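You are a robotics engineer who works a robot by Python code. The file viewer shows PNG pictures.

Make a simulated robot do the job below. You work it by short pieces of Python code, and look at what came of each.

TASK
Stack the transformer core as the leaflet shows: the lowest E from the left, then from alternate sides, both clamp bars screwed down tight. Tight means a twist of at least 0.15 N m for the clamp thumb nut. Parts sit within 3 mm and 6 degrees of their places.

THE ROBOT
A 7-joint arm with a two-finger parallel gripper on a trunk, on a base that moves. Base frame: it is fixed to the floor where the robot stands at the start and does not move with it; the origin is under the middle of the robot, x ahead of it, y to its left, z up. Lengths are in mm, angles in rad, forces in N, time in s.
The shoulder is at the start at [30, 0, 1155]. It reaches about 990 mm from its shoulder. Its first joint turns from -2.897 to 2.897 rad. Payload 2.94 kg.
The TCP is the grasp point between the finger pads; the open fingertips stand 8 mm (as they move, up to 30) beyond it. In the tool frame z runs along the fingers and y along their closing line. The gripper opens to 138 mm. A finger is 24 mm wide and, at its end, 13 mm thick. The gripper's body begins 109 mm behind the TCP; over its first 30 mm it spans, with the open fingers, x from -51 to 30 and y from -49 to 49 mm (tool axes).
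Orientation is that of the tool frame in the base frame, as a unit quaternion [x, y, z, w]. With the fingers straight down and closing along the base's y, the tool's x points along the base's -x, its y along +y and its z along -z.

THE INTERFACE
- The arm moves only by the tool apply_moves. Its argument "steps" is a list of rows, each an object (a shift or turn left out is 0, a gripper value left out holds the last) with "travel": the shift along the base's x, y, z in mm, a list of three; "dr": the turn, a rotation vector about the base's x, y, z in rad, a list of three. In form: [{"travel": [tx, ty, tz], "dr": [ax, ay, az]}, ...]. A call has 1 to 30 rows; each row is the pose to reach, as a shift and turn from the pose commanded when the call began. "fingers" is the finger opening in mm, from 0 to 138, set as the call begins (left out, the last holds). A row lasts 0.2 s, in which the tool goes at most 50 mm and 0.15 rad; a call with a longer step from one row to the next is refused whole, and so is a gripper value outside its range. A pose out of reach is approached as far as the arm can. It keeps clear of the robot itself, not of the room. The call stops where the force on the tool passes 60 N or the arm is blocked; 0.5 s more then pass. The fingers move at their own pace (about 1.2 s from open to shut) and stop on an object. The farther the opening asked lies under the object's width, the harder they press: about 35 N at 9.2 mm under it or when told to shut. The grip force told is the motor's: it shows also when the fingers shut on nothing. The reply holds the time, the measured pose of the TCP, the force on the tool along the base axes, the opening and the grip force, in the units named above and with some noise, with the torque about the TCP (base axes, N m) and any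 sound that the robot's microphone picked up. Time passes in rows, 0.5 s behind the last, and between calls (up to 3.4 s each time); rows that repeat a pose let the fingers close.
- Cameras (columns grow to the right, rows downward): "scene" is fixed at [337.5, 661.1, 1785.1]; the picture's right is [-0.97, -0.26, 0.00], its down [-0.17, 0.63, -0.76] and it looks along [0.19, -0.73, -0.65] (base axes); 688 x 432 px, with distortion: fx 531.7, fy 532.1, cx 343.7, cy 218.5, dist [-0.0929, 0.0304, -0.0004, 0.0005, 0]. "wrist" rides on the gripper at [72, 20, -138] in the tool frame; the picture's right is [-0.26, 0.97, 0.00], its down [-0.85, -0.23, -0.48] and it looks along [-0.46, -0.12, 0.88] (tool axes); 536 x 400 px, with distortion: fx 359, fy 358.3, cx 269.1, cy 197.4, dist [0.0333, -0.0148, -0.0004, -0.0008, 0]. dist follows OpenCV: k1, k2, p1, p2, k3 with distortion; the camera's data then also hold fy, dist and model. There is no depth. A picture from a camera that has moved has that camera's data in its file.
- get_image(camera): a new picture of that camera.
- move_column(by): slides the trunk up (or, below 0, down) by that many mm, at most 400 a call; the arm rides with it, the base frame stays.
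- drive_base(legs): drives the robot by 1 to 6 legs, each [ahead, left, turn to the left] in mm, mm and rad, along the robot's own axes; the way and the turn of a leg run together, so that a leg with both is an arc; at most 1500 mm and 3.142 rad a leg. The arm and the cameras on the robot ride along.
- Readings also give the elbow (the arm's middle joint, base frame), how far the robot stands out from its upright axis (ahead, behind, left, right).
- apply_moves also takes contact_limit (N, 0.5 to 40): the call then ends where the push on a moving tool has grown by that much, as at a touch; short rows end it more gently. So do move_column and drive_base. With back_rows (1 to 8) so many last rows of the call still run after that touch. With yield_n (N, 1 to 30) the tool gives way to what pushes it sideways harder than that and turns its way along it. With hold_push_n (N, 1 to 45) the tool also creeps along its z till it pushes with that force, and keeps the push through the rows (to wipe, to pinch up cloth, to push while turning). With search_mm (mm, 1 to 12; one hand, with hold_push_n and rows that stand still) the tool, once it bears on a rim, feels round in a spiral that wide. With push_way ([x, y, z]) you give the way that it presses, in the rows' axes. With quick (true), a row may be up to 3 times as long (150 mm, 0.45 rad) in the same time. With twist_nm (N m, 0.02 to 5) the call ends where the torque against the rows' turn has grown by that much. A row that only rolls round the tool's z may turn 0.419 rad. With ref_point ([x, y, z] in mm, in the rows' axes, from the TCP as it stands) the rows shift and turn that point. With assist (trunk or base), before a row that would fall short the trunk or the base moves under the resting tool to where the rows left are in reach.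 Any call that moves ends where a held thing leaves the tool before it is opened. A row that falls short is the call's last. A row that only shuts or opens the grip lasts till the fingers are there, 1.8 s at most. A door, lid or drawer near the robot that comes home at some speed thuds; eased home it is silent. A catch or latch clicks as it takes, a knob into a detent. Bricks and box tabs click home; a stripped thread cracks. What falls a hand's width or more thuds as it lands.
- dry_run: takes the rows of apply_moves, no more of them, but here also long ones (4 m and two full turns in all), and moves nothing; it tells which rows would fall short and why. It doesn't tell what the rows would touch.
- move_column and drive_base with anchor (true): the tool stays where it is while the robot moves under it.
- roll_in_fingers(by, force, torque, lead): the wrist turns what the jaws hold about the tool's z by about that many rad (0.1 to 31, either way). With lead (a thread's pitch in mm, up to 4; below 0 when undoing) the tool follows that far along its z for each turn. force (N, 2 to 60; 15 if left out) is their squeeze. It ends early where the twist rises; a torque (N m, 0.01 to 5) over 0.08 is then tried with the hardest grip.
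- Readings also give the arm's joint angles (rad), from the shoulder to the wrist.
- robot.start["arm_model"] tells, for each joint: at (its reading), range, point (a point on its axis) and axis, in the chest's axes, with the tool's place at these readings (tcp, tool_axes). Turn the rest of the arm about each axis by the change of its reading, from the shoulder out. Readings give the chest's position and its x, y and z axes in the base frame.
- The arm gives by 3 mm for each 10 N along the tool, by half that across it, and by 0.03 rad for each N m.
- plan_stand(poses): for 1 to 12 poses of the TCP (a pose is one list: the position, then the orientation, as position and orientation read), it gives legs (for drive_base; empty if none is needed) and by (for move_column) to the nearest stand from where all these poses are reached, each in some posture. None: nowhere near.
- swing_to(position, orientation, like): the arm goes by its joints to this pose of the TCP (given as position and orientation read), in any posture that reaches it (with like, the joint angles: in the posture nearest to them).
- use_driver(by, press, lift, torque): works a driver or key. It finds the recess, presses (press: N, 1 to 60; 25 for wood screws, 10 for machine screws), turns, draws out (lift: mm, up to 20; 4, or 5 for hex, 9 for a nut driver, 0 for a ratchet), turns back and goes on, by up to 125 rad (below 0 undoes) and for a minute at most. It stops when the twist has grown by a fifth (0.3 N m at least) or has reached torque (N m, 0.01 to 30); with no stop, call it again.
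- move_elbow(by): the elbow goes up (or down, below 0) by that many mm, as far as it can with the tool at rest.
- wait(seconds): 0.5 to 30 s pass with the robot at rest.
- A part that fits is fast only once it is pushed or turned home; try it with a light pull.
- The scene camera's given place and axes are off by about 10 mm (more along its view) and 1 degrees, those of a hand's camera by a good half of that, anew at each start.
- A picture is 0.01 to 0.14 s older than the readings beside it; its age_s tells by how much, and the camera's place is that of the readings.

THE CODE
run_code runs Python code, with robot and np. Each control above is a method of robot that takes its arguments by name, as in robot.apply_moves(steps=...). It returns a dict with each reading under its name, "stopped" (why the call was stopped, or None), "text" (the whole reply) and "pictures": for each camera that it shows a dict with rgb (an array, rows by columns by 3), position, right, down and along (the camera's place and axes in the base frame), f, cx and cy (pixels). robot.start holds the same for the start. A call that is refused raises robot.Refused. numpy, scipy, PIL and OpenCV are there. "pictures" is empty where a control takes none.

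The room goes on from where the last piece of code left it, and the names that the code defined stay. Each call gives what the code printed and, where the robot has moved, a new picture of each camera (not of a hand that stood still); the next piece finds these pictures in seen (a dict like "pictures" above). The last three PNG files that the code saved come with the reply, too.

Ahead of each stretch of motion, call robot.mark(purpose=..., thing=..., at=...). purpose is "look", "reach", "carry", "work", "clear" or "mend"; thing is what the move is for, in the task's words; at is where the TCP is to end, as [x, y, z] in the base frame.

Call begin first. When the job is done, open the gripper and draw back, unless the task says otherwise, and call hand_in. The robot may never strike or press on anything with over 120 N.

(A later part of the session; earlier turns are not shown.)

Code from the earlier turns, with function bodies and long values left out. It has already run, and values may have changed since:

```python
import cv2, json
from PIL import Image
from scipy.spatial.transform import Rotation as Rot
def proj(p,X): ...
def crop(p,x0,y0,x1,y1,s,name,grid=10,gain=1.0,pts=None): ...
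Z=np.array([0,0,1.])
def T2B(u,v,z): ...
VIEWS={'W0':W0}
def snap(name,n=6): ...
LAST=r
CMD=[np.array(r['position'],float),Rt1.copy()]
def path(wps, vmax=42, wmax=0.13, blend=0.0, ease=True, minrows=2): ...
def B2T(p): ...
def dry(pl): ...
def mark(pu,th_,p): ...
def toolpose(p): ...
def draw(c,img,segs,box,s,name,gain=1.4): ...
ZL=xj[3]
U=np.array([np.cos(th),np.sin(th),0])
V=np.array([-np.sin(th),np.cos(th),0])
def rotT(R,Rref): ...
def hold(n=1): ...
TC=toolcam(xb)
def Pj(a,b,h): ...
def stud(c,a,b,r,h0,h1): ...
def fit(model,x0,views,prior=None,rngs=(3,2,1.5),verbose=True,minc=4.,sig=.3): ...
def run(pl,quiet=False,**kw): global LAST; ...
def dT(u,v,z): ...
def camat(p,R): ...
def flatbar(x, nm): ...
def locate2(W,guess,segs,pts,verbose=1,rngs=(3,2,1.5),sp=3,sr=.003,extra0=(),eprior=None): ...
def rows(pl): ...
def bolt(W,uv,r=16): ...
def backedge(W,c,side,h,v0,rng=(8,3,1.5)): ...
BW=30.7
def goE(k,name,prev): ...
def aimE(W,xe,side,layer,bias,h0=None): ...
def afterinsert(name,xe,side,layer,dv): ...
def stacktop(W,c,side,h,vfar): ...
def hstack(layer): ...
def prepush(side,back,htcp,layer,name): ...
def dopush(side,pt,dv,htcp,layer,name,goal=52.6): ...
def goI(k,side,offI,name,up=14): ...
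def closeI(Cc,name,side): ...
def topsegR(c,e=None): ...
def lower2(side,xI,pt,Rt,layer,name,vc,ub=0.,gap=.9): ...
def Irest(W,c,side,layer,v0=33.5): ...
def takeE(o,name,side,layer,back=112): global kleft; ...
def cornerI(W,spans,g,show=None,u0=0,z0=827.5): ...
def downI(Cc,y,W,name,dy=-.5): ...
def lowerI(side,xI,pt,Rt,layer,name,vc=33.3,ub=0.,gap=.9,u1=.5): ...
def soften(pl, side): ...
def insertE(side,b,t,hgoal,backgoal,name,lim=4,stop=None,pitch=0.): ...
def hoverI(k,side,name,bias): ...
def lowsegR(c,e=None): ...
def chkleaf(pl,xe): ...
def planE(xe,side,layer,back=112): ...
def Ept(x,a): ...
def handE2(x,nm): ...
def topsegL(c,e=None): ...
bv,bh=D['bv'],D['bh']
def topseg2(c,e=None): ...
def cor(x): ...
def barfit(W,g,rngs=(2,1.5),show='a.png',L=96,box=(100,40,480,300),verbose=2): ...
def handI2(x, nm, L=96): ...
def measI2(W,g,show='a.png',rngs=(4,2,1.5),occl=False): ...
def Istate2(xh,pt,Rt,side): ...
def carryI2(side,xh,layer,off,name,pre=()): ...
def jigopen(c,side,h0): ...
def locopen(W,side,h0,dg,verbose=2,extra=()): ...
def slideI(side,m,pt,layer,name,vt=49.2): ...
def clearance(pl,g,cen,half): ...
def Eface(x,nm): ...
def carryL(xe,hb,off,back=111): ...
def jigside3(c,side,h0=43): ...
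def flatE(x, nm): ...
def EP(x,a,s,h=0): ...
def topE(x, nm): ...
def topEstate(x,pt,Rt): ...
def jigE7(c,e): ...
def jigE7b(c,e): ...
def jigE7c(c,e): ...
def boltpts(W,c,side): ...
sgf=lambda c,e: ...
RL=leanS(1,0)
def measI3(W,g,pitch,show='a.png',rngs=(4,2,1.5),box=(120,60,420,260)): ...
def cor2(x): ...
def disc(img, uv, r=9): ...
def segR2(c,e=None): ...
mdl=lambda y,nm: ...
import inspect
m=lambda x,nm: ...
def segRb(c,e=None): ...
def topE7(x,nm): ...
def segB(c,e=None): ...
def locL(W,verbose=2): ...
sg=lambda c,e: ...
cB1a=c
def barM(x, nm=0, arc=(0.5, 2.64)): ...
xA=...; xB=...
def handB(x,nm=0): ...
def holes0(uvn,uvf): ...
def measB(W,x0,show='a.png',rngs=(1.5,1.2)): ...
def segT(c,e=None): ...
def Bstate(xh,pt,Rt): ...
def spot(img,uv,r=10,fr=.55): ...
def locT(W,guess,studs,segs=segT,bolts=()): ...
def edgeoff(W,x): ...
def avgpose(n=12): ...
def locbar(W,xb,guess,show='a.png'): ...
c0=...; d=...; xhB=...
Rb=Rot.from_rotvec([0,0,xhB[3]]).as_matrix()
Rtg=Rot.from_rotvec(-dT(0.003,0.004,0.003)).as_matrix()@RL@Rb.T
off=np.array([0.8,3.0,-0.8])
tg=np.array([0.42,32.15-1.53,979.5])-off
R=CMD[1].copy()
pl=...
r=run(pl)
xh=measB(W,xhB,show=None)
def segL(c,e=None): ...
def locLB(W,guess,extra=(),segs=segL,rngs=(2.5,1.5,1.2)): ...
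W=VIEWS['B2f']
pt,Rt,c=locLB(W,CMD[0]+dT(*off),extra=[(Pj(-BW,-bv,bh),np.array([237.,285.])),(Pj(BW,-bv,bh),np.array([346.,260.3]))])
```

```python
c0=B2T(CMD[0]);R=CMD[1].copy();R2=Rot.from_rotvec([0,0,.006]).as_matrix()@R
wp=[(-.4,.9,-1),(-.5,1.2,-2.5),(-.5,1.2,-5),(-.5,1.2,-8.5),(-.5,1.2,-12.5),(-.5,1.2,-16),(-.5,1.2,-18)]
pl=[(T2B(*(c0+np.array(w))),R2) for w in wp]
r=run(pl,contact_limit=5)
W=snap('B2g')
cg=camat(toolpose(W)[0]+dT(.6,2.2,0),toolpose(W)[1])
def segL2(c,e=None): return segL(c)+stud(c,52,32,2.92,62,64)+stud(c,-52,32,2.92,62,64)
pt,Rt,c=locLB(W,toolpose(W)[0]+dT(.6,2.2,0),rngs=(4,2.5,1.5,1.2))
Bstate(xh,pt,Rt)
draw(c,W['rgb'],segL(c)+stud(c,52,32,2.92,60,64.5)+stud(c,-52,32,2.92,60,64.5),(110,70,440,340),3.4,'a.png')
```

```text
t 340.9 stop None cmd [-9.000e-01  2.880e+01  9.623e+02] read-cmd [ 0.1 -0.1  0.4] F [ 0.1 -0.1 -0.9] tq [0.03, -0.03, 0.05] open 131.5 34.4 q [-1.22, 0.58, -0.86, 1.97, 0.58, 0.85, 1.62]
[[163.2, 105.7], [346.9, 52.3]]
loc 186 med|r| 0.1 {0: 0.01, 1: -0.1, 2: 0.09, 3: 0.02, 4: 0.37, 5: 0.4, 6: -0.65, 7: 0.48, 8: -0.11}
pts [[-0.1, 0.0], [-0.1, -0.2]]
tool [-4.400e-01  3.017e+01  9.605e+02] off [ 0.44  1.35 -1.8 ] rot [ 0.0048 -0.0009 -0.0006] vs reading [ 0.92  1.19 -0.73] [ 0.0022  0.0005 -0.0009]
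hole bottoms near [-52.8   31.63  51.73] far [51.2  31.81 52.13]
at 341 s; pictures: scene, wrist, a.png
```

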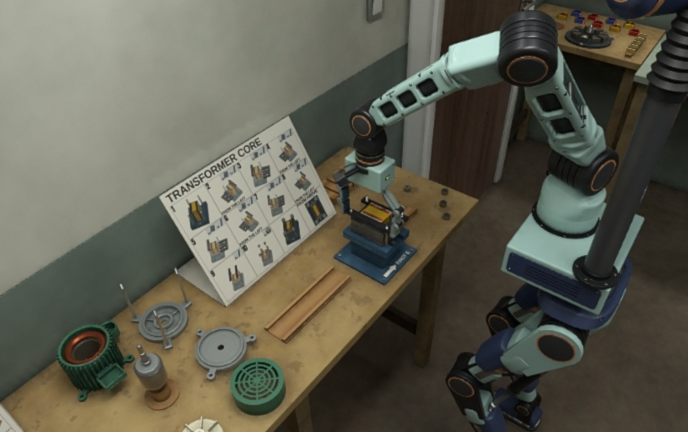

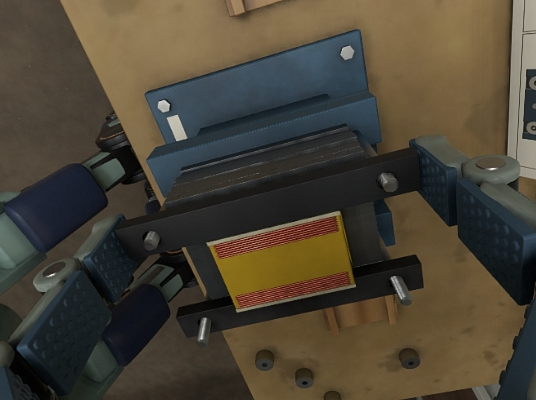

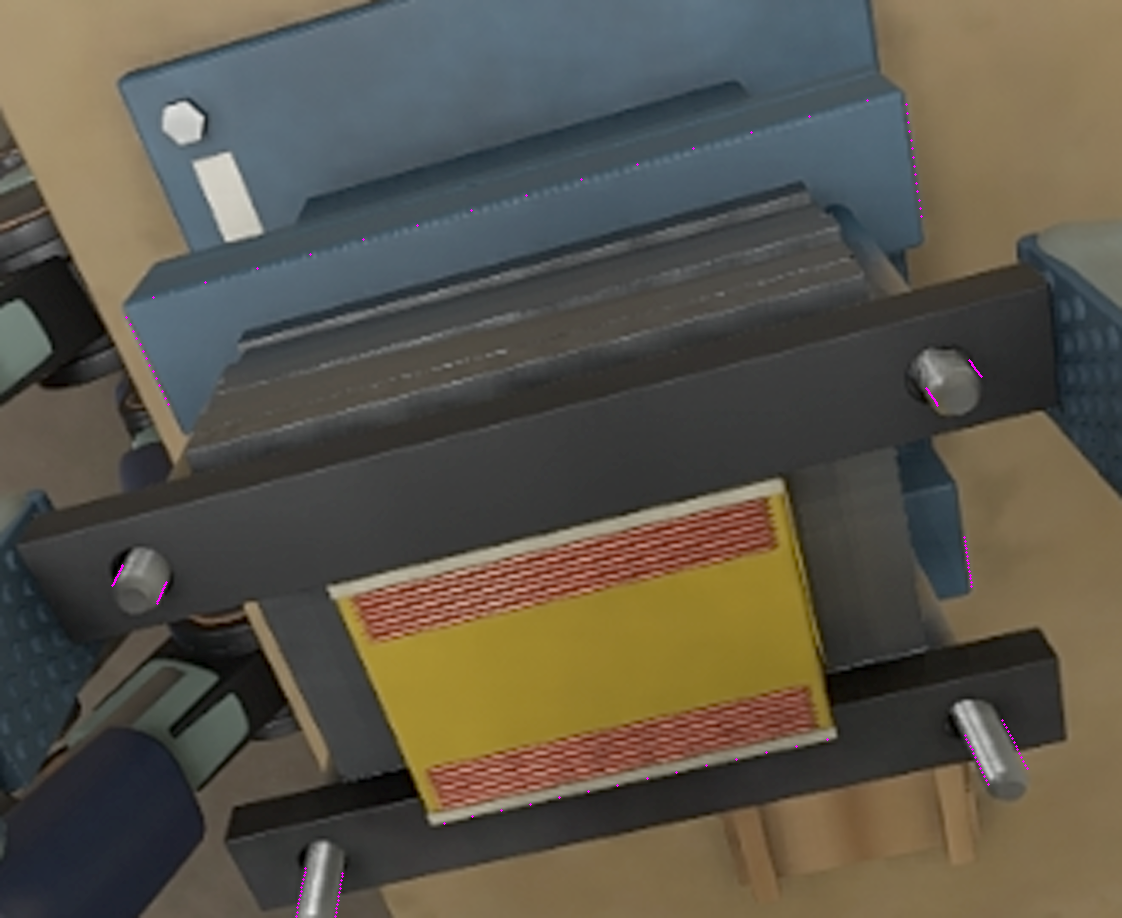

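```python
W=VIEWS['B2g']
hp=lambda dz:proj(TC,[xh[:3]+Rot.from_rotvec([0,0,xh[3]]).as_matrix()@np.array([0,b,dz]) for b in(-52,52)])
htop=ZL+65.45;dz=(B2T(pt)[2]-htop)-xh[2];print(dz,hp(dz),hp(0))
crop(W,135,222,170,257,16,'a.png',gain=1.8,grid=5,pts=[hp(dz)[0],hp(0)[0]])
crop(W,370,165,405,200,16,'b.png',gain=1.8,grid=5,pts=[hp(dz)[1],hp(0)[1]])
```

```text
-6.520454864785553 [[147.29851024 246.54384229]
 [390.59734253 186.87668195]] [[151.51733952 237.84015568]
 [385.67245406 179.80355306]]
at 341 s; pictures: a.png, b.png
```

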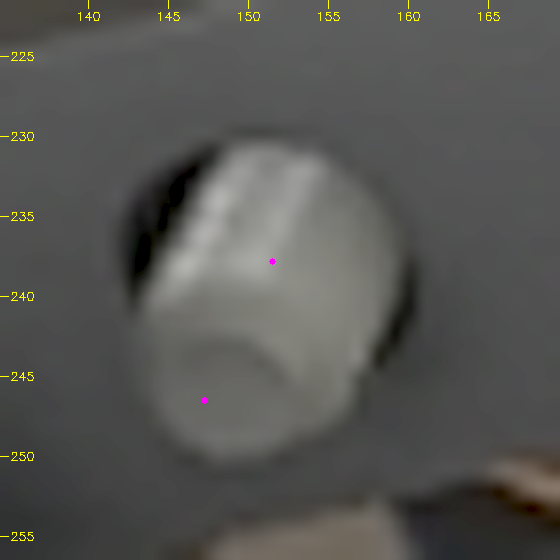

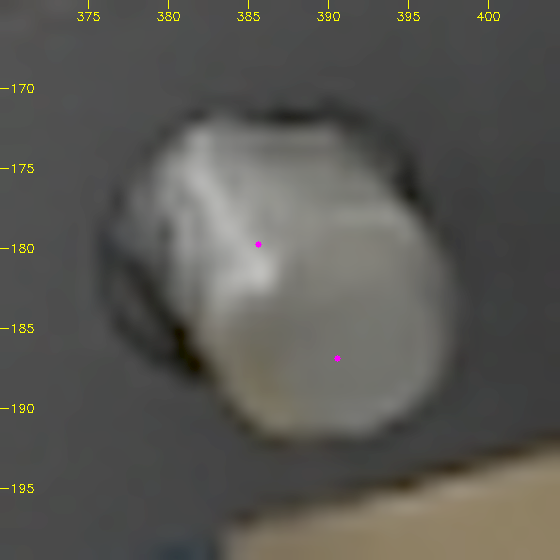

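```python
c0=B2T(CMD[0]);R=CMD[1].copy()
wp=[(.3,.1,-1.5),(.3,.1,-4),(.3,.1,-7),(.3,.1,-9.3),(.3,.1,-11),(.3,.1,-12)]
pl=[(T2B(*(c0+np.array(w))),R) for w in wp]
r=run(pl,contact_limit=5)
W=snap('B2h')
def segL(c,e=None):
    P=Pj;return [(P(-BW,-bv,bh),P(BW,-bv,bh),.03,.97),(P(-BW,bv,bh),P(BW,bv,bh),.03,.97),(P(-65.7,49.5,0),P(-65.7,28,0),0.1,.9),(P(65.7,49.5,0),P(65.7,26,0),0.1,.9),(P(-60,49.5,0),P(60,49.5,0),0,1),(P(65.7,-49.5,0),P(65.7,-35,0),0.1,.9)]+stud(c,52,-32,2.92,53,63)+stud(c,-52,-32,2.92,53,63)
pt,Rt,c=locLB(W,toolpose(W)[0]+dT(.6,1.6,-.5),segs=segL,rngs=(3,2,1.5,1.2))
Bstate(xh,pt,Rt)
draw(c,W['rgb'],segL(c)+stud(c,52,32,2.92,52,64.5)+stud(c,-52,32,2.92,52,64.5),(110,70,440,370),3.4,'a.png')
```

```text
t 342.6 stop stopped in row 6: the force on the tool changed by as much as was asked; the commanded pose now lies on the row's line, as far along as the tool got cmd [  1.   28.1 954. ] read-cmd [-1.4 -0.3  0.2] F [-1.2  1.2 -0.3] tq [-0.02, -0.08, 0.04] open 131.5 34.2 q [-1.2, 0.6, -0.84, 1.97, 0.6, 0.83, 1.61]
["stopped in row 6: the force on the tool changed by as much as was asked; the commanded pose now lies on the row's line, as far along as the tool got"]
[[158.1, 109.3], [347.3, 54.5]]
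loc 245 med|r| 0.17 {0: 0.09, 1: -0.14, 2: -0.06, 3: 0.1, 4: 0.18, 5: 0.06, 6: 0.7, 7: -0.46, 8: 0.23, 9: -0.39}
pts [[-0.2, -0.4], [-0.1, -0.7]]
tool [7.9000e-01 3.0410e+01 9.5172e+02] off [-0.23  2.26 -2.26] rot [ 0.0004 -0.003  -0.0002] vs reading [ 0.24  2.09 -1.19] [-0.0002  0.0019 -0.0031]
hole bottoms near [-51.56  31.81  42.83] far [52.44 32.03 43.45]
at 343 s; pictures: scene, wrist, a.png
```

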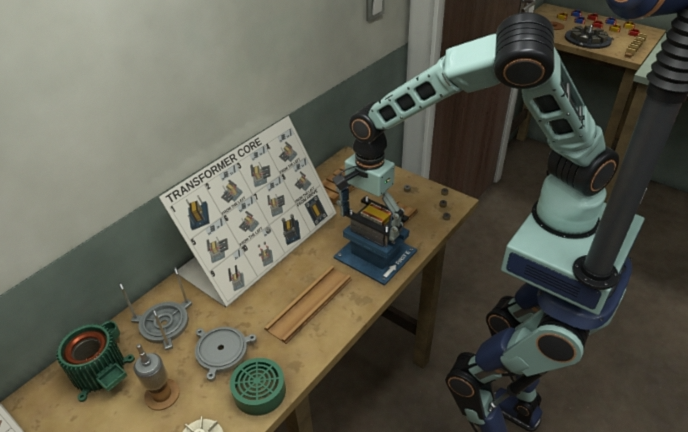

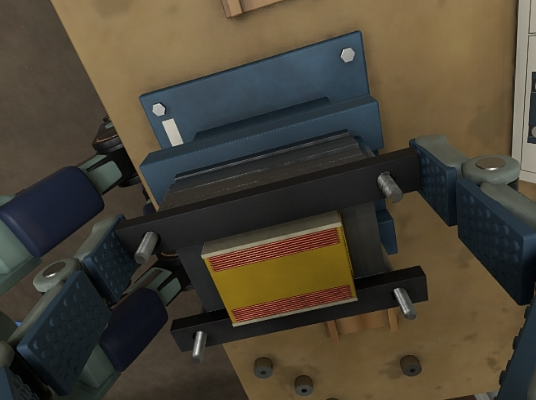

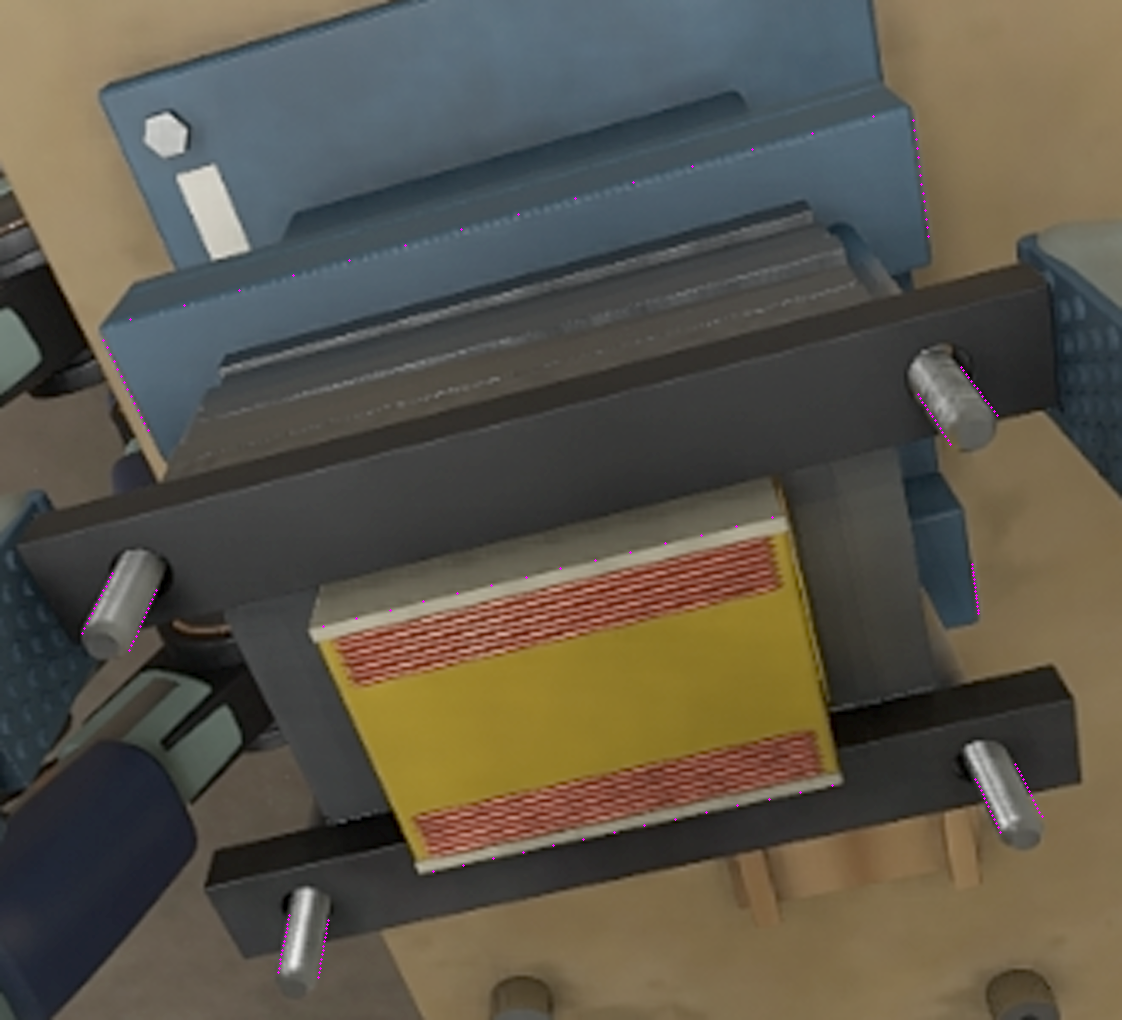

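```python
cB2h=c;ptB2h,RtB2h=pt,Rt
W=VIEWS['B2h']
segs=[(Pj(-48,40,h),Pj(-36,40,h)) for h in np.arange(0,43,6.04)]+[(Pj(36,40,h),Pj(48,40,h)) for h in np.arange(0,43,6.04)]
draw(c,W['rgb'],segs,(150,160,230,220),14,'a.png',gain=1.8);draw(c,W['rgb'],segs,(300,110,380,170),14,'b.png',gain=1.8)
print(proj(c,Pj(0,40,0)),proj(c,Pj(0,41,0)),proj(c,Pj(0,40,1)))
print(backedge(W,c,1,0.,41,rng=(2,1.5)),backedge(W,c,1,6.04,41,rng=(1.5,1.2)))
```

```text
[[258.58550216 151.11178904]] [[258.06548897 149.43524623]] [[258.57569716 151.77937805]]
[41.  0.] [41.  0.]
at 343 s; pictures: a.png, b.png
```

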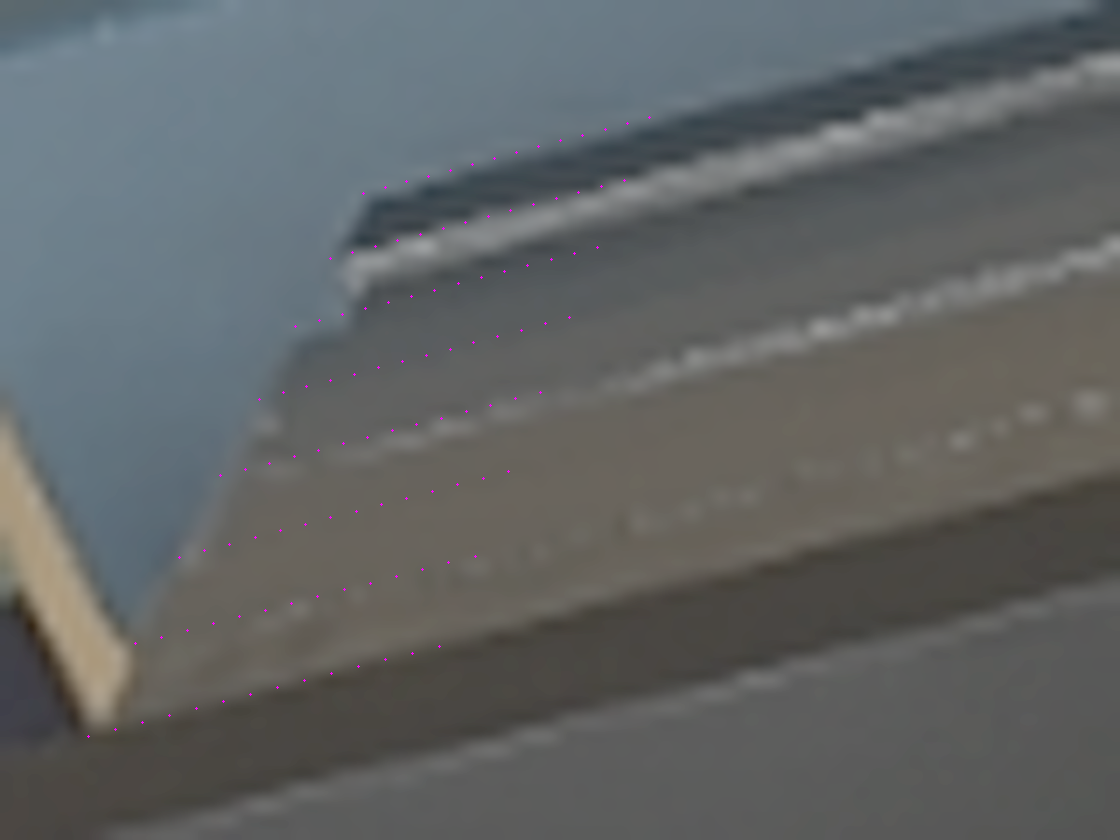

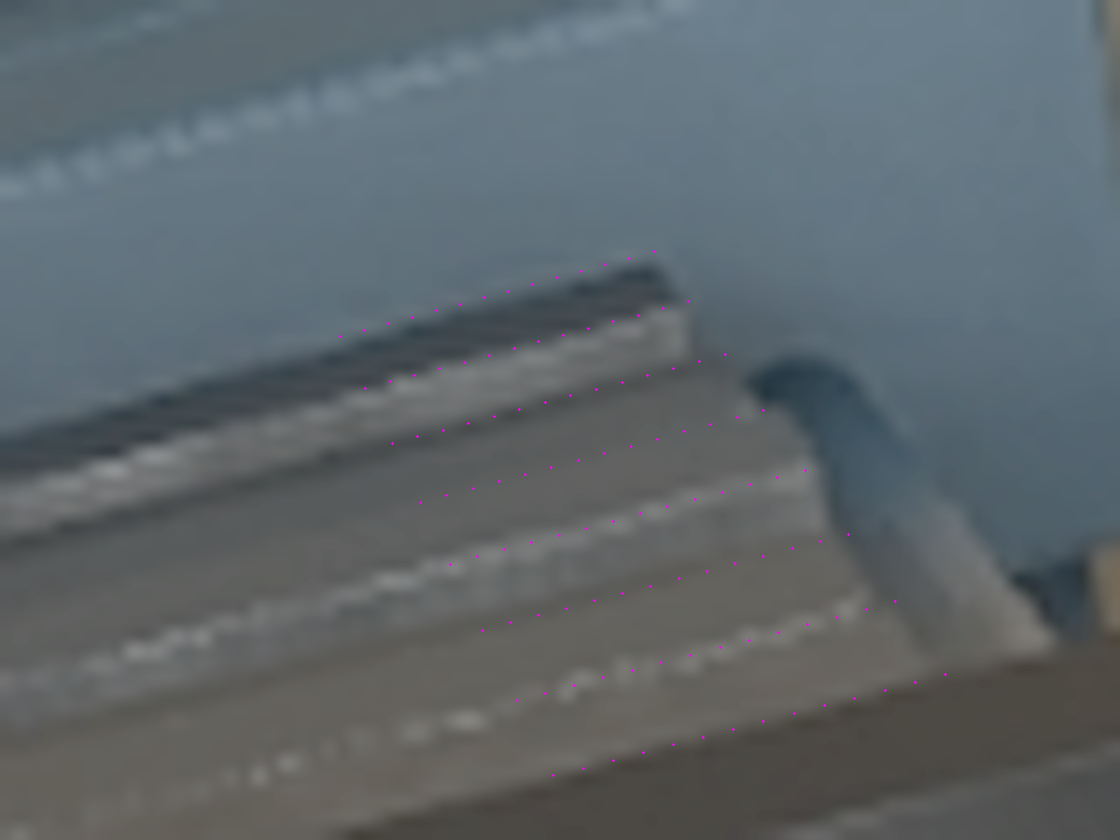

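```python
def tile(items,s=7,r=30,name='a.png',gain=1.9,cols=4):
    ims=[]
    for k,(u,v) in items:
        im=VIEWS[k]['f32'];t=cv2.getRectSubPix(im.astype(np.float32),(2*r,2*r),(u-.5,v-.5));t=cv2.resize(t,None,fx=s,fy=s,interpolation=cv2.INTER_CUBIC)
        t=np.clip(255*(np.clip(t,0,255)/255.)**(1/gain),0,255).astype(np.uint8).copy();cv2.putText(t,'%s %d %d'%(k,u,v),(4,14),0,.45,(255,255,0),1);ims.append(t)
    while len(ims)%cols: ims.append(ims[0]*0)
    Image.fromarray(np.vstack([np.hstack(ims[i:i+cols]) for i in range(0,len(ims),cols)])).save(name)
tile([('B1b',(128,335)),('B1b',(203,367)),('B1e',(267,380)),('B1b',(380,334)),('B1d',(119,355)),('B2b',(182,330)),('B2b',(242,372)),('B2b',(371,290))],s=6,r=26)
crop(VIEWS['I5r'],380,230,536,400,6,'b.png',gain=1.2)
print([ (k,VIEWS[k]['rgb'].shape) for k in ['W0','W1','W2','W3']])
```

```text
[('W0', (400, 536, 3)), ('W1', (400, 536, 3)), ('W2', (400, 536, 3)), ('W3', (400, 536, 3))]
at 343 s; pictures: a.png, b.png
```

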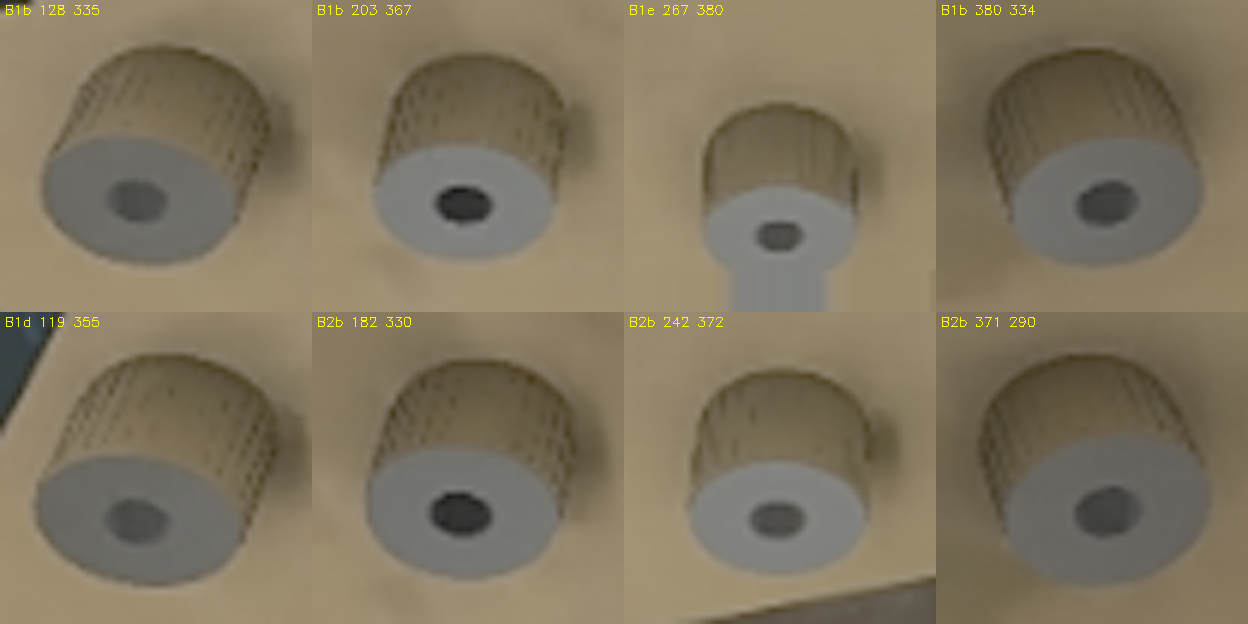

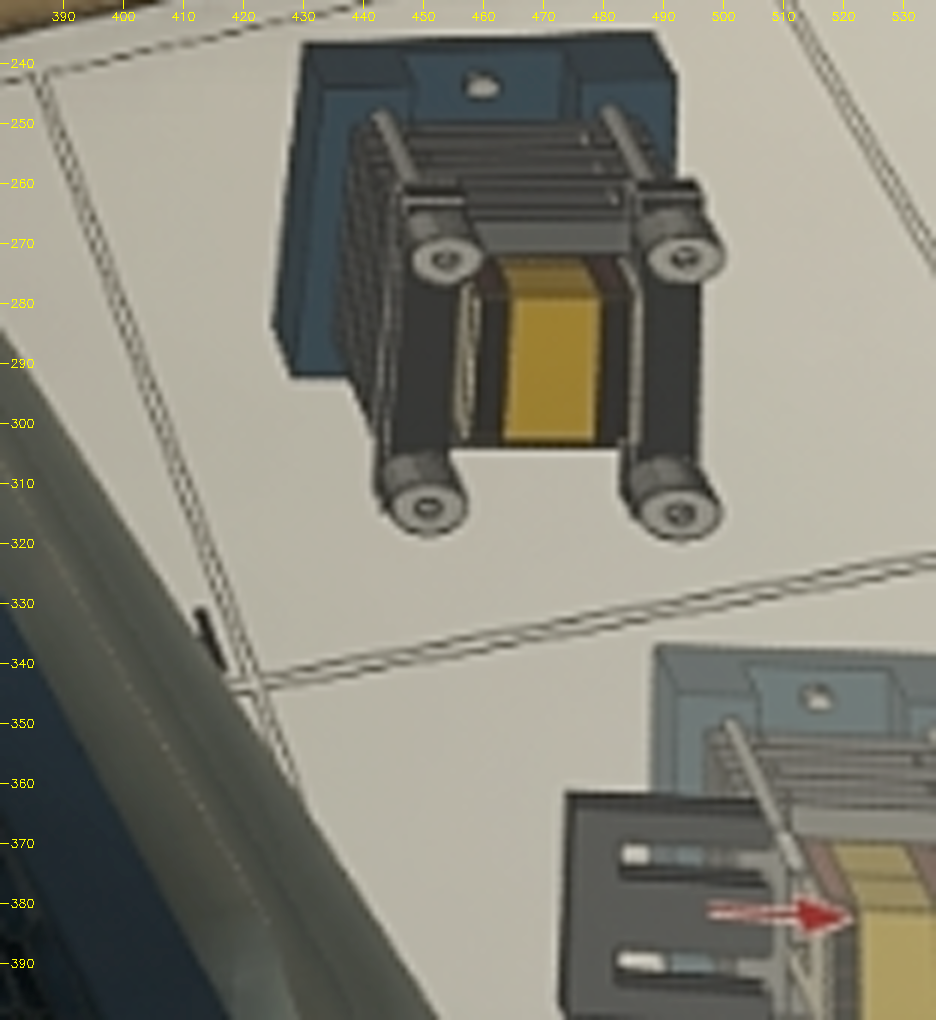

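```python
CAMS={'B1a':cB1a}
xA[4:7]=[132,16.9,3.9]
for k,xb in [('B1b',xA),('B1c',xA),('B2b',xB),('B2c',xB)]:
    CAMS[k]=locbar(VIEWS[k],xb,toolpose(VIEWS[k])[0]+dT(.5,1.6,-1.3),show=None)[2]
def circ(P0,r,a0,a1,n,ax=(U,V)):
    th=np.linspace(a0,a1,n+1);k=r/np.cos((a1-a0)/n/2)**.7
    return [(P0+k*(np.cos(t0)*ax[0]+np.sin(t0)*ax[1]),P0+k*(np.cos(t1)*ax[0]+np.sin(t1)*ax[1]),.15,.85) for t0,t1 in zip(th[:-1],th[1:])]
def nutM(x,c,hole=True):
    # u,v,ztop,r,height,rhole
    P0=T2B(*x[:3]);d=B2T(c['position'])-x[:3];a=np.arctan2(d[1],d[0])
    S=circ(P0,x[3],0,2*np.pi,18)+circ(P0-x[4]*Z,x[3],a-1.2,a+1.2,7)
    if hole: S+=circ(P0,x[5],0,2*np.pi,8)
    return S
NUT=[]
for g in [(-75,-232),(-39,-275.5),(-15,-326),(82,-277)]:
    vs=[]
    for k,cc in CAMS.items():
        q=proj(cc,T2B(g[0],g[1],829))[0]
        if q[1]<388 and not(k.startswith('B2') and g[0]==-75): vs.append((k,cc,VIEWS[k]['f32']))
    x=fit(lambda x,nm:nutM(x,CAMS[nm]),[g[0],g[1],829,10,13,3],vs,rngs=(3,2,1.5,1.2),verbose=1,minc=2);print(x.round(2));NUT.append(x)
draw(CAMS['B2b'],VIEWS['B2b']['rgb'],sum([nutM(x,CAMS['B2b']) for x in NUT],[]),(150,260,410,400),4.5,'a.png',gain=1.8)
```

```text
loc 219 med|r| 0.09 {0: 0.0, 1: -0.01, 2: -0.07, 3: -0.07, 4: -0.31, 5: 0.03, 6: 0.37, 7: 0.35, 8: -0.58, 9: -0.09, 10: 0.19, 11: 0.1}
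tool [  39.82 -150.69  853.79] off [  38.8  -178.84 -100.19] rot [0.0035 0.0076 0.0059] vs reading [ 0.06  1.92 -0.65] [-0.0002 -0.0007 -0.0016]
loc 236 med|r| 0.08 {0: 0.01, 1: -0.0, 2: -0.07, 3: -0.05, 4: -0.54, 5: -0.05, 6: 0.4, 7: 0.63, 8: -0.61, 9: -0.18, 10: 0.22, 11: 0.15}
tool [  40.03 -149.69  838.9 ] off [  39.01 -177.84 -115.08] rot [0.0037 0.0063 0.0053] vs reading [-0.06  1.8  -0.68] [-0.0002 -0.0007 -0.0017]
loc 218 med|r| 0.07 {0: 0.01, 1: -0.02, 2: -0.08, 3: -0.06, 4: -0.34, 5: 0.13, 6: 0.36, 7: 0.34, 8: -0.45, 9: -0.03, 10: 0.18, 11: 0.02}
tool [  40.26 -188.91  853.74] off [  39.24 -217.06 -100.23] rot [0.0027 0.0001 0.0008] vs reading [ 1.34  2.06 -2.  ] [-0.0001 -0.0002 -0.0008]
loc 239 med|r| 0.07 {0: 0.0, 1: -0.0, 2: -0.02, 3: 0.08, 4: -0.19, 5: 0.05, 6: 0.36, 7: 0.33, 8: 0.29, 9: 0.01, 10: -0.16, 11: -0.64}
tool [  40.05 -191.9   836.63] off [  39.03 -220.05 -117.34] rot [ 0.003  -0.0007  0.0001] vs reading [ 0.91  1.56 -0.19] [-0.0001 -0.0008 -0.0015]
B1a 65 med|r| 0.12 
B1b 64 med|r| 0.13 
B1c 64 med|r| 0.09 
[ -74.72 -232.64  828.11    9.85   11.96    2.95]
B1a 65 med|r| 0.1 
B1b 66 med|r| 0.08 
B2b 66 med|r| 0.11 
B2c 66 med|r| 0.08 
[ -39.1  -275.56  828.04    9.91   11.84    3.08]
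B1a 65 med|r| 0.08 
B2b 66 med|r| 0.06 
[ -15.42 -326.    828.05    9.9    11.86    2.99]
B1a 66 med|r| 0.12 
B1b 66 med|r| 0.09 
B1c 65 med|r| 0.08 
B2b 66 med|r| 0.13 
B2c 66 med|r| 0.08 
[  81.54 -274.51  829.5     9.92   11.75    3.09]
at 343 s; pictures: a.png
```

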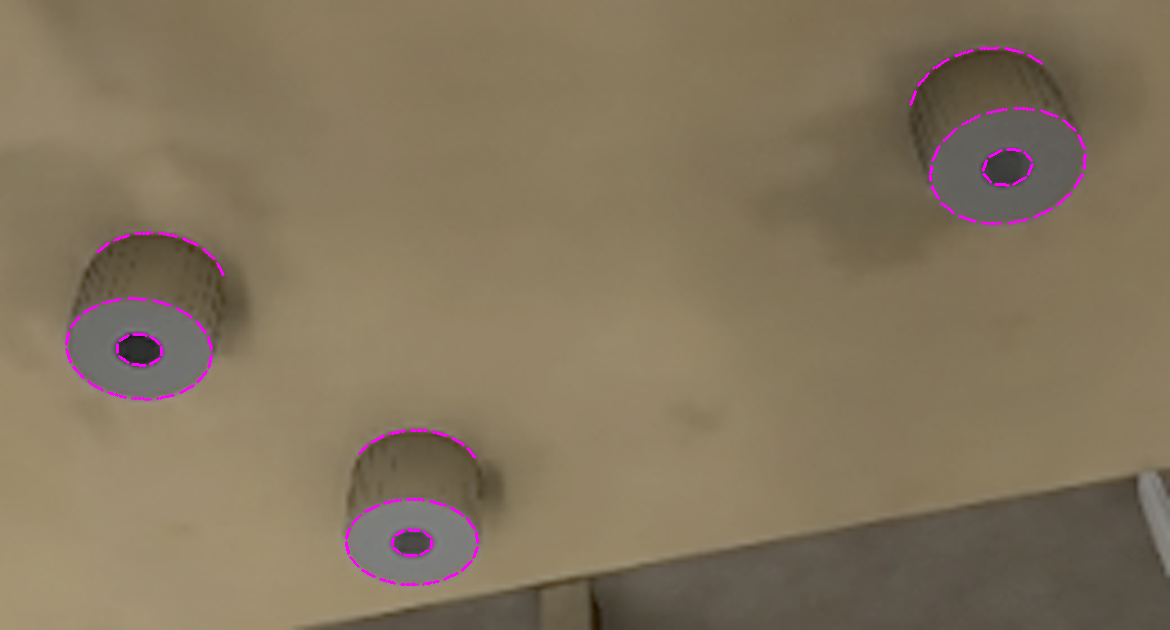

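```python
am=robot.start['arm_model'];print(am if not isinstance(am,dict) else {k:(v if k!='joints' else [(j['range']) for j in v]) for k,v in am.items()})
def Rpsi(deg):
    a=np.radians(deg);x=np.cos(a)*U+np.sin(a)*V;return np.c_[x,np.cross(-Z,x),-Z]
print(rotT(Rpsi(90),RL))
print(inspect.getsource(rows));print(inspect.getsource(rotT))
print(LAST['text'])
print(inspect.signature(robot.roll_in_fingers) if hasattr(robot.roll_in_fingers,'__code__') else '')
```

```text
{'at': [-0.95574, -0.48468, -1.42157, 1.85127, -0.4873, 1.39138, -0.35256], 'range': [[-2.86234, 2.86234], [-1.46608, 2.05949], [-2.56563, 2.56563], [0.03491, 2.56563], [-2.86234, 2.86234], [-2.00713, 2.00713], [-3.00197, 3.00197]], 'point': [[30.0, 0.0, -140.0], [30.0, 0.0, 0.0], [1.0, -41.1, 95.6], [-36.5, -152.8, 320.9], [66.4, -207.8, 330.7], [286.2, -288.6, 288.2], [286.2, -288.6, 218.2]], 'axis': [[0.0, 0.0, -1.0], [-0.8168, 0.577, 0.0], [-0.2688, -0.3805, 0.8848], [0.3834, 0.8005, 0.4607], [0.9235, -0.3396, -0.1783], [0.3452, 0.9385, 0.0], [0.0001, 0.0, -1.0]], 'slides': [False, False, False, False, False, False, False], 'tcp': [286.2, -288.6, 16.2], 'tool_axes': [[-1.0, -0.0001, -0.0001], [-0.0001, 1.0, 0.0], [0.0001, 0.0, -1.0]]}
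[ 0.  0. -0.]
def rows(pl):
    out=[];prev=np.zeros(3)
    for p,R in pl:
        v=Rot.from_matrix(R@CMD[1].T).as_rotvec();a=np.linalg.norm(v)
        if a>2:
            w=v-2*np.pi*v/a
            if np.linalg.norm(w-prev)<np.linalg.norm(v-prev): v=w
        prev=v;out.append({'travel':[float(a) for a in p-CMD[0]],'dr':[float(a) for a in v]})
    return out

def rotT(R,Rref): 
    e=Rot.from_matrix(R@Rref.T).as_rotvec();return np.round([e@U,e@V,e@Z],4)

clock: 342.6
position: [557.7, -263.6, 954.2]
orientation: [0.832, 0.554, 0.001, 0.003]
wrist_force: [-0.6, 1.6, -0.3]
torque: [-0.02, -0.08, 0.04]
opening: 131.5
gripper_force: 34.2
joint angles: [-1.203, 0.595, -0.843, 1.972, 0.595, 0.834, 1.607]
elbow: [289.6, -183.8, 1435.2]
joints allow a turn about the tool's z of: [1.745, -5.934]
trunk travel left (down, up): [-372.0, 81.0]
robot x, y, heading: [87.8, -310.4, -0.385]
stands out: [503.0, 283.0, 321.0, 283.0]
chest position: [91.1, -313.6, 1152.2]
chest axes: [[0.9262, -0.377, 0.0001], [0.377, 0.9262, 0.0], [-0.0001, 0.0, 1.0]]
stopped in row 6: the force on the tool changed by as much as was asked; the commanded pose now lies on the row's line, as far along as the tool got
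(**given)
at 343 s; pictures: none, as the robot has not moved
```

```python
CMD[0]=T2B(0.0,28.5,953.5);c0=B2T(CMD[0]);R=CMD[1].copy()
mark('clear','second clamp bar',T2B(6,8,1008))
pl=hold(2)+path([(T2B(c0[0],c0[1],c0[2]+16),R),(T2B(2,22,992),Rpsi(92)),(T2B(8,0,1010),Rpsi(104))],blend=1,vmax=26)
print(np.array([B2T(p[0]) for p in pl]).round(1))
r=run(pl,fingers=138)
W=snap('B2i')
Roff=Rot.from_rotvec(-dT(0.003,0.002,0.0)).as_matrix()
PS1=205
t1=np.array([81.6,-275.3,868])-np.array([0.5,1.8,-1.5])
pl=path([(T2B(30,-75,1008),Rpsi(130)),(T2B(62,-200,960),Rpsi(175)),(T2B(t1[0]-1,t1[1]+5,895),Roff@Rpsi(PS1-3)),(T2B(*t1),Roff@Rpsi(PS1))],blend=1,vmax=36,wmax=.14)
print(np.array([B2T(p[0]) for p in pl]).round(1));dry(pl)
```

```text
[[  -0.    28.5  953.5]
 [  -0.    28.5  953.5]
 [  -0.    28.5  964.1]
 [   1.1   24.9  985.8]
 [   3.6   16.5  999.9]
 [   6.7    4.9 1008.7]
 [   8.     0.  1010. ]]
t 344.7 stop None cmd [   8.    0. 1010.] read-cmd [-1.1 -0.2  0.2] F [ 0.3  0.5 -0.2] tq [-0.02, -0.02, 0.0] open 138.1 0.1 q [-1.17, 0.46, -0.87, 1.95, 0.44, 0.93, 1.41]
[[  11.4  -11.2 1009.9]
 [  17.4  -31.3 1009.6]
 [  23.9  -53.5 1008.9]
 [  30.1  -75.4 1008. ]
 [  36.   -97.1 1005.2]
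 [  41.6 -118.7  999.3]
 [  47.1 -140.1  991. ]
 [  52.4 -161.4  980.9]
 [  57.6 -182.5  969.7]
 [  62.9 -203.5  958. ]
 [  68.9 -227.1  943.8]
 [  74.9 -250.5  925.7]
 [  79.2 -268.2  903.6]
 [  80.8 -275.2  882.3]
 [  81.1 -277.1  869.5]]
every row is in reach
at 345 s; pictures: scene, wrist
```

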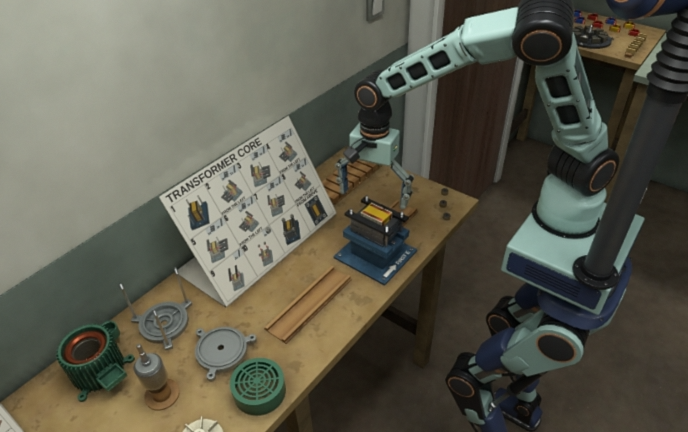

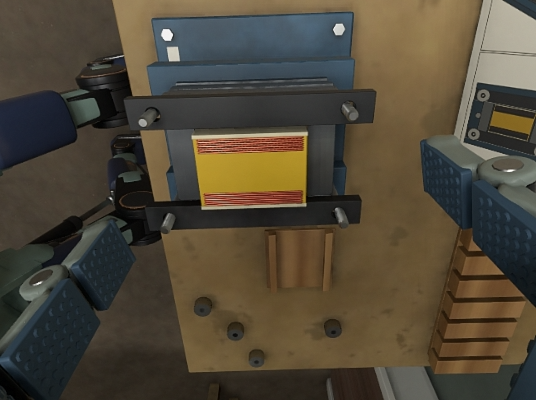

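```python
mark('reach','first thumb nut',T2B(81.6,-275.3,849))
r=run(pl,fingers=36)
W=snap('N1a')
def seeNut(W,g,show='a.png',dguess=(.5,1.8,-1.3),rngs=(7,4,2,1.5)):
    # nut on the bench, in the frame of the reading + dguess; size known
    p,R=toolpose(W);p=p+dT(*dguess);c=camat(p,R)
    m=lambda x,nm:nutM(np.r_[x[:3],9.9,11.9,3.05],c)
    x=fit(m,g[:3],[('n',c,W['f32'])],rngs=rngs,verbose=1,minc=2,prior=lambda x:np.r_[(x[2]-828.1)/.6])
    d=x-B2T(p);print('nut',x.round(2),'tool',B2T(p).round(2),'delta',d.round(2),'rot',rotT(R,CMD[1]))
    if show:
        q=proj(c,T2B(*x))[0].astype(int);draw(c,W['rgb'],m(x,0),(max(0,q[0]-90),max(0,q[1]-70),q[0]+90,q[1]+70),5,show,gain=1.8)
    return x,d,R
x,d,Rr=seeNut(W,np.array([81.6,-275.3,828.1]))
```

```text
t 348.1 stop None cmd [  81.1 -277.1  869.5] read-cmd [-2.7  1.1 -0.2] F [-0.2 -0.9 -0.2] tq [0.03, -0.04, 0.01] open 36.1 0.0 q [-0.11, 0.69, -0.35, 1.91, 0.38, 0.61, -0.9]
n 66 med|r| 0.2 
nut [  81.36 -275.46  828.67] tool [  78.24 -275.01  869.18] delta [  3.12  -0.46 -40.51] rot [-0.0033  0.0025 -0.0011]
at 348 s; pictures: scene, wrist, a.png
```

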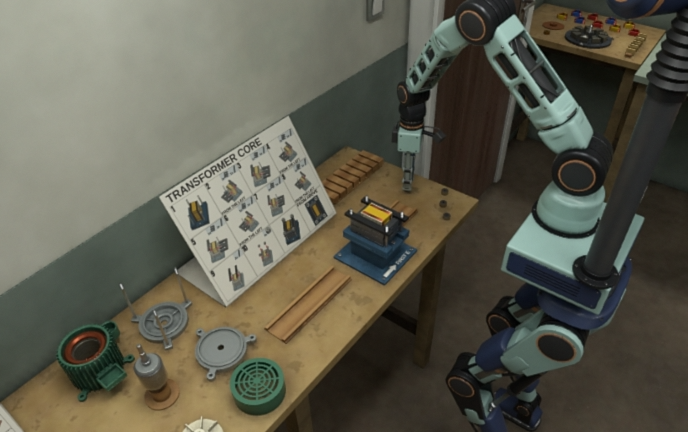

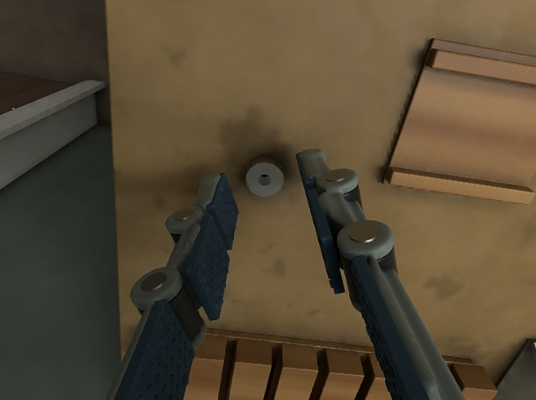

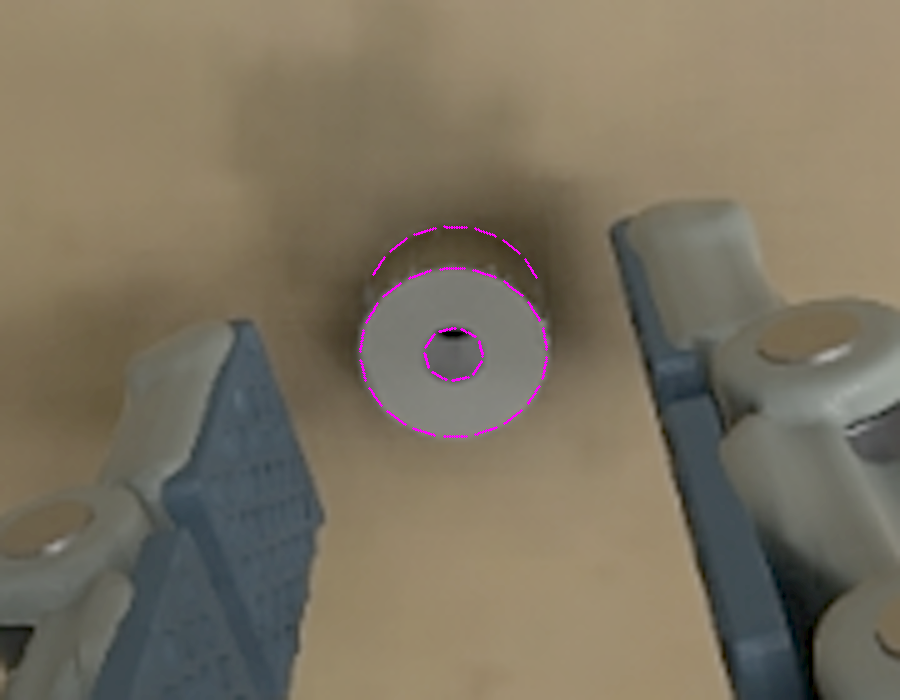

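```python
c0=B2T(CMD[0]);R=CMD[1].copy()
dd=np.array([0.7,0,-19.3])
pl=[(T2B(*(c0+dd*np.array([min(1,2*s),min(1,2*s),s]))),R) for s in (.25,.5,.75,.92,1)]
r=run(pl,contact_limit=5)
W=snap('N1b')
x,d,Rr=seeNut(W,np.array([81.4,-275.4,828.1]))
print('in tool',(Rr.T@dT(*d)).round(2))
```

```text
t 349.6 stop None cmd [  81.8 -277.1  850.2] read-cmd [-1.   0.1 -0.6] F [-0.2 -0.1  0.5] tq [0.02, -0.02, 0.0] open 36.1 0.0 q [-0.1, 0.73, -0.34, 1.9, 0.4, 0.58, -0.93]
n 66 med|r| 0.31 
nut [  83.01 -273.64  828.76] tool [  82.01 -274.21  849.62] delta [  1.     0.57 -20.87] rot [-0.0036  0.0006 -0.0035]
in tool [-1.18  0.23 20.86]
at 350 s; pictures: scene, wrist, a.png
```

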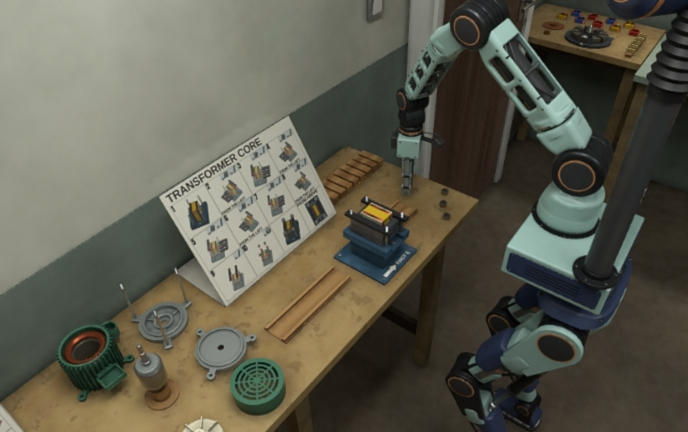

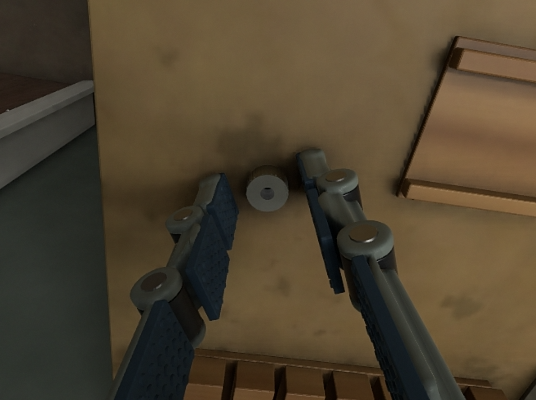

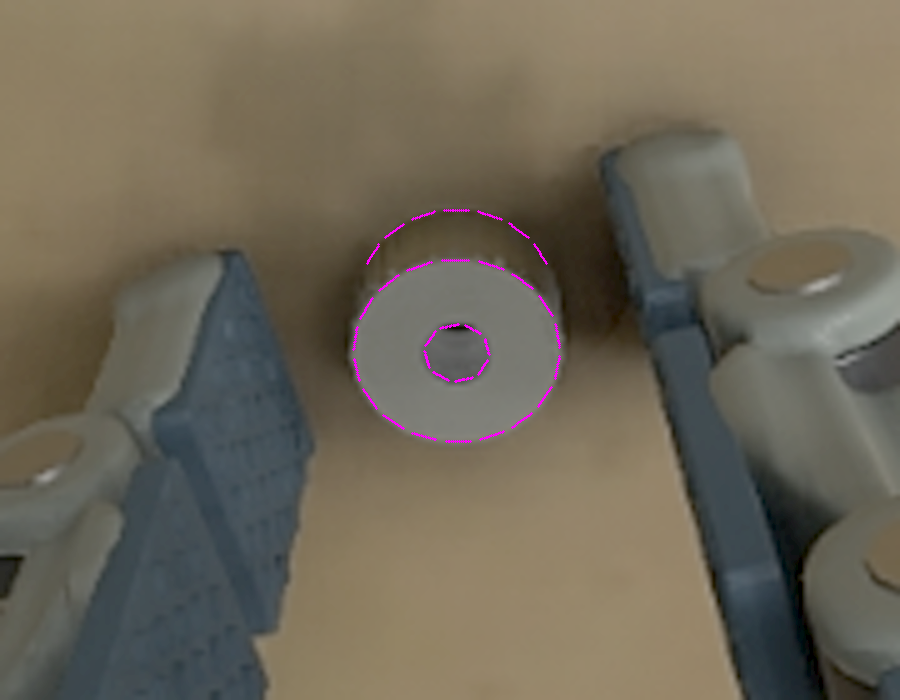

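```python
r=run(hold(3),fingers=5)
W=snap('N1c')
def handN(x,nm=0):
    # nut top centre in tool, tilt about y
    R=Rot.from_rotvec([0,x[3],0]).as_matrix();ax=(R[:,0],R[:,1]);P0=np.array(x[:3])
    return circ(P0,x[4],-2.4,.75,9,ax)[:0]+circ(P0,x[4],-1.1,.8,6,ax)+circ(P0,x[4],np.pi-.7,np.pi+1.1,6,ax)+circ(P0,3.05,0,2*np.pi,8,ax)+circ(P0+11.9*R[:,2],x[4],-.8,.7,5,ax)
def measN(W,x0,show='a.png',zs=1.0):
    x0=np.array(x0,float)
    x=fit(handN,x0,[('h',TC,W['f32'])],rngs=(2.5,1.5,1.2),verbose=1,minc=2,prior=lambda x:np.r_[(x[2]-x0[2])/zs,(x[3]-x0[3])/.03,(x[4]-10)/.05])
    print('nut in hand',x.round(3))
    if show: draw(TC,W['rgb'],handN(x),(215,140,325,240),8,show,gain=1.8)
    return x
xn=measN(W,[-1.2,0,21,0,10],show='b.png')
if r['gripper_force']>30 and 16<r['opening']<22:
    c0=B2T(CMD[0]);mark('carry','first thumb nut',Pj(52,-32,98))
    r=run(path([(T2B(c0[0]-.5,c0[1]+1,c0[2]+12),Roff@Rpsi(PS1+2)),(T2B(c0[0]-2,c0[1]+9,c0[2]+32),Roff@Rpsi(PS1+14))],blend=1,vmax=12))
    W=snap('N1d');xn=measN(W,xn)
```

```text
t 350.7 stop None cmd [  81.8 -277.1  850.2] read-cmd [-1.1  0.1 -0.5] F [ 0.1 -0.1  0.6] tq [-0.04, 0.0, 0.05] open 18.7 34.9 q [-0.1, 0.73, -0.34, 1.9, 0.4, 0.58, -0.93]
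['mean force: [-0.38, 0.08, -0.3]']
h 47 med|r| 0.13 
nut in hand [-9.3500e-01 -3.7500e-01  2.0946e+01 -1.0000e-02  9.9970e+00]
t 352.0 stop None cmd [  79.8 -268.1  882.2] read-cmd [-1.3 -0.7  0.8] F [ 0.2 -0.4 -0.4] tq [0.02, 0.0, -0.04] open 18.7 34.7 q [-0.08, 0.65, -0.3, 1.91, 0.31, 0.62, -1.08]
h 47 med|r| 0.13 
nut in hand [-0.919 -0.401 20.966 -0.022  9.994]
at 352 s; pictures: scene, wrist, b.png, a.png
```

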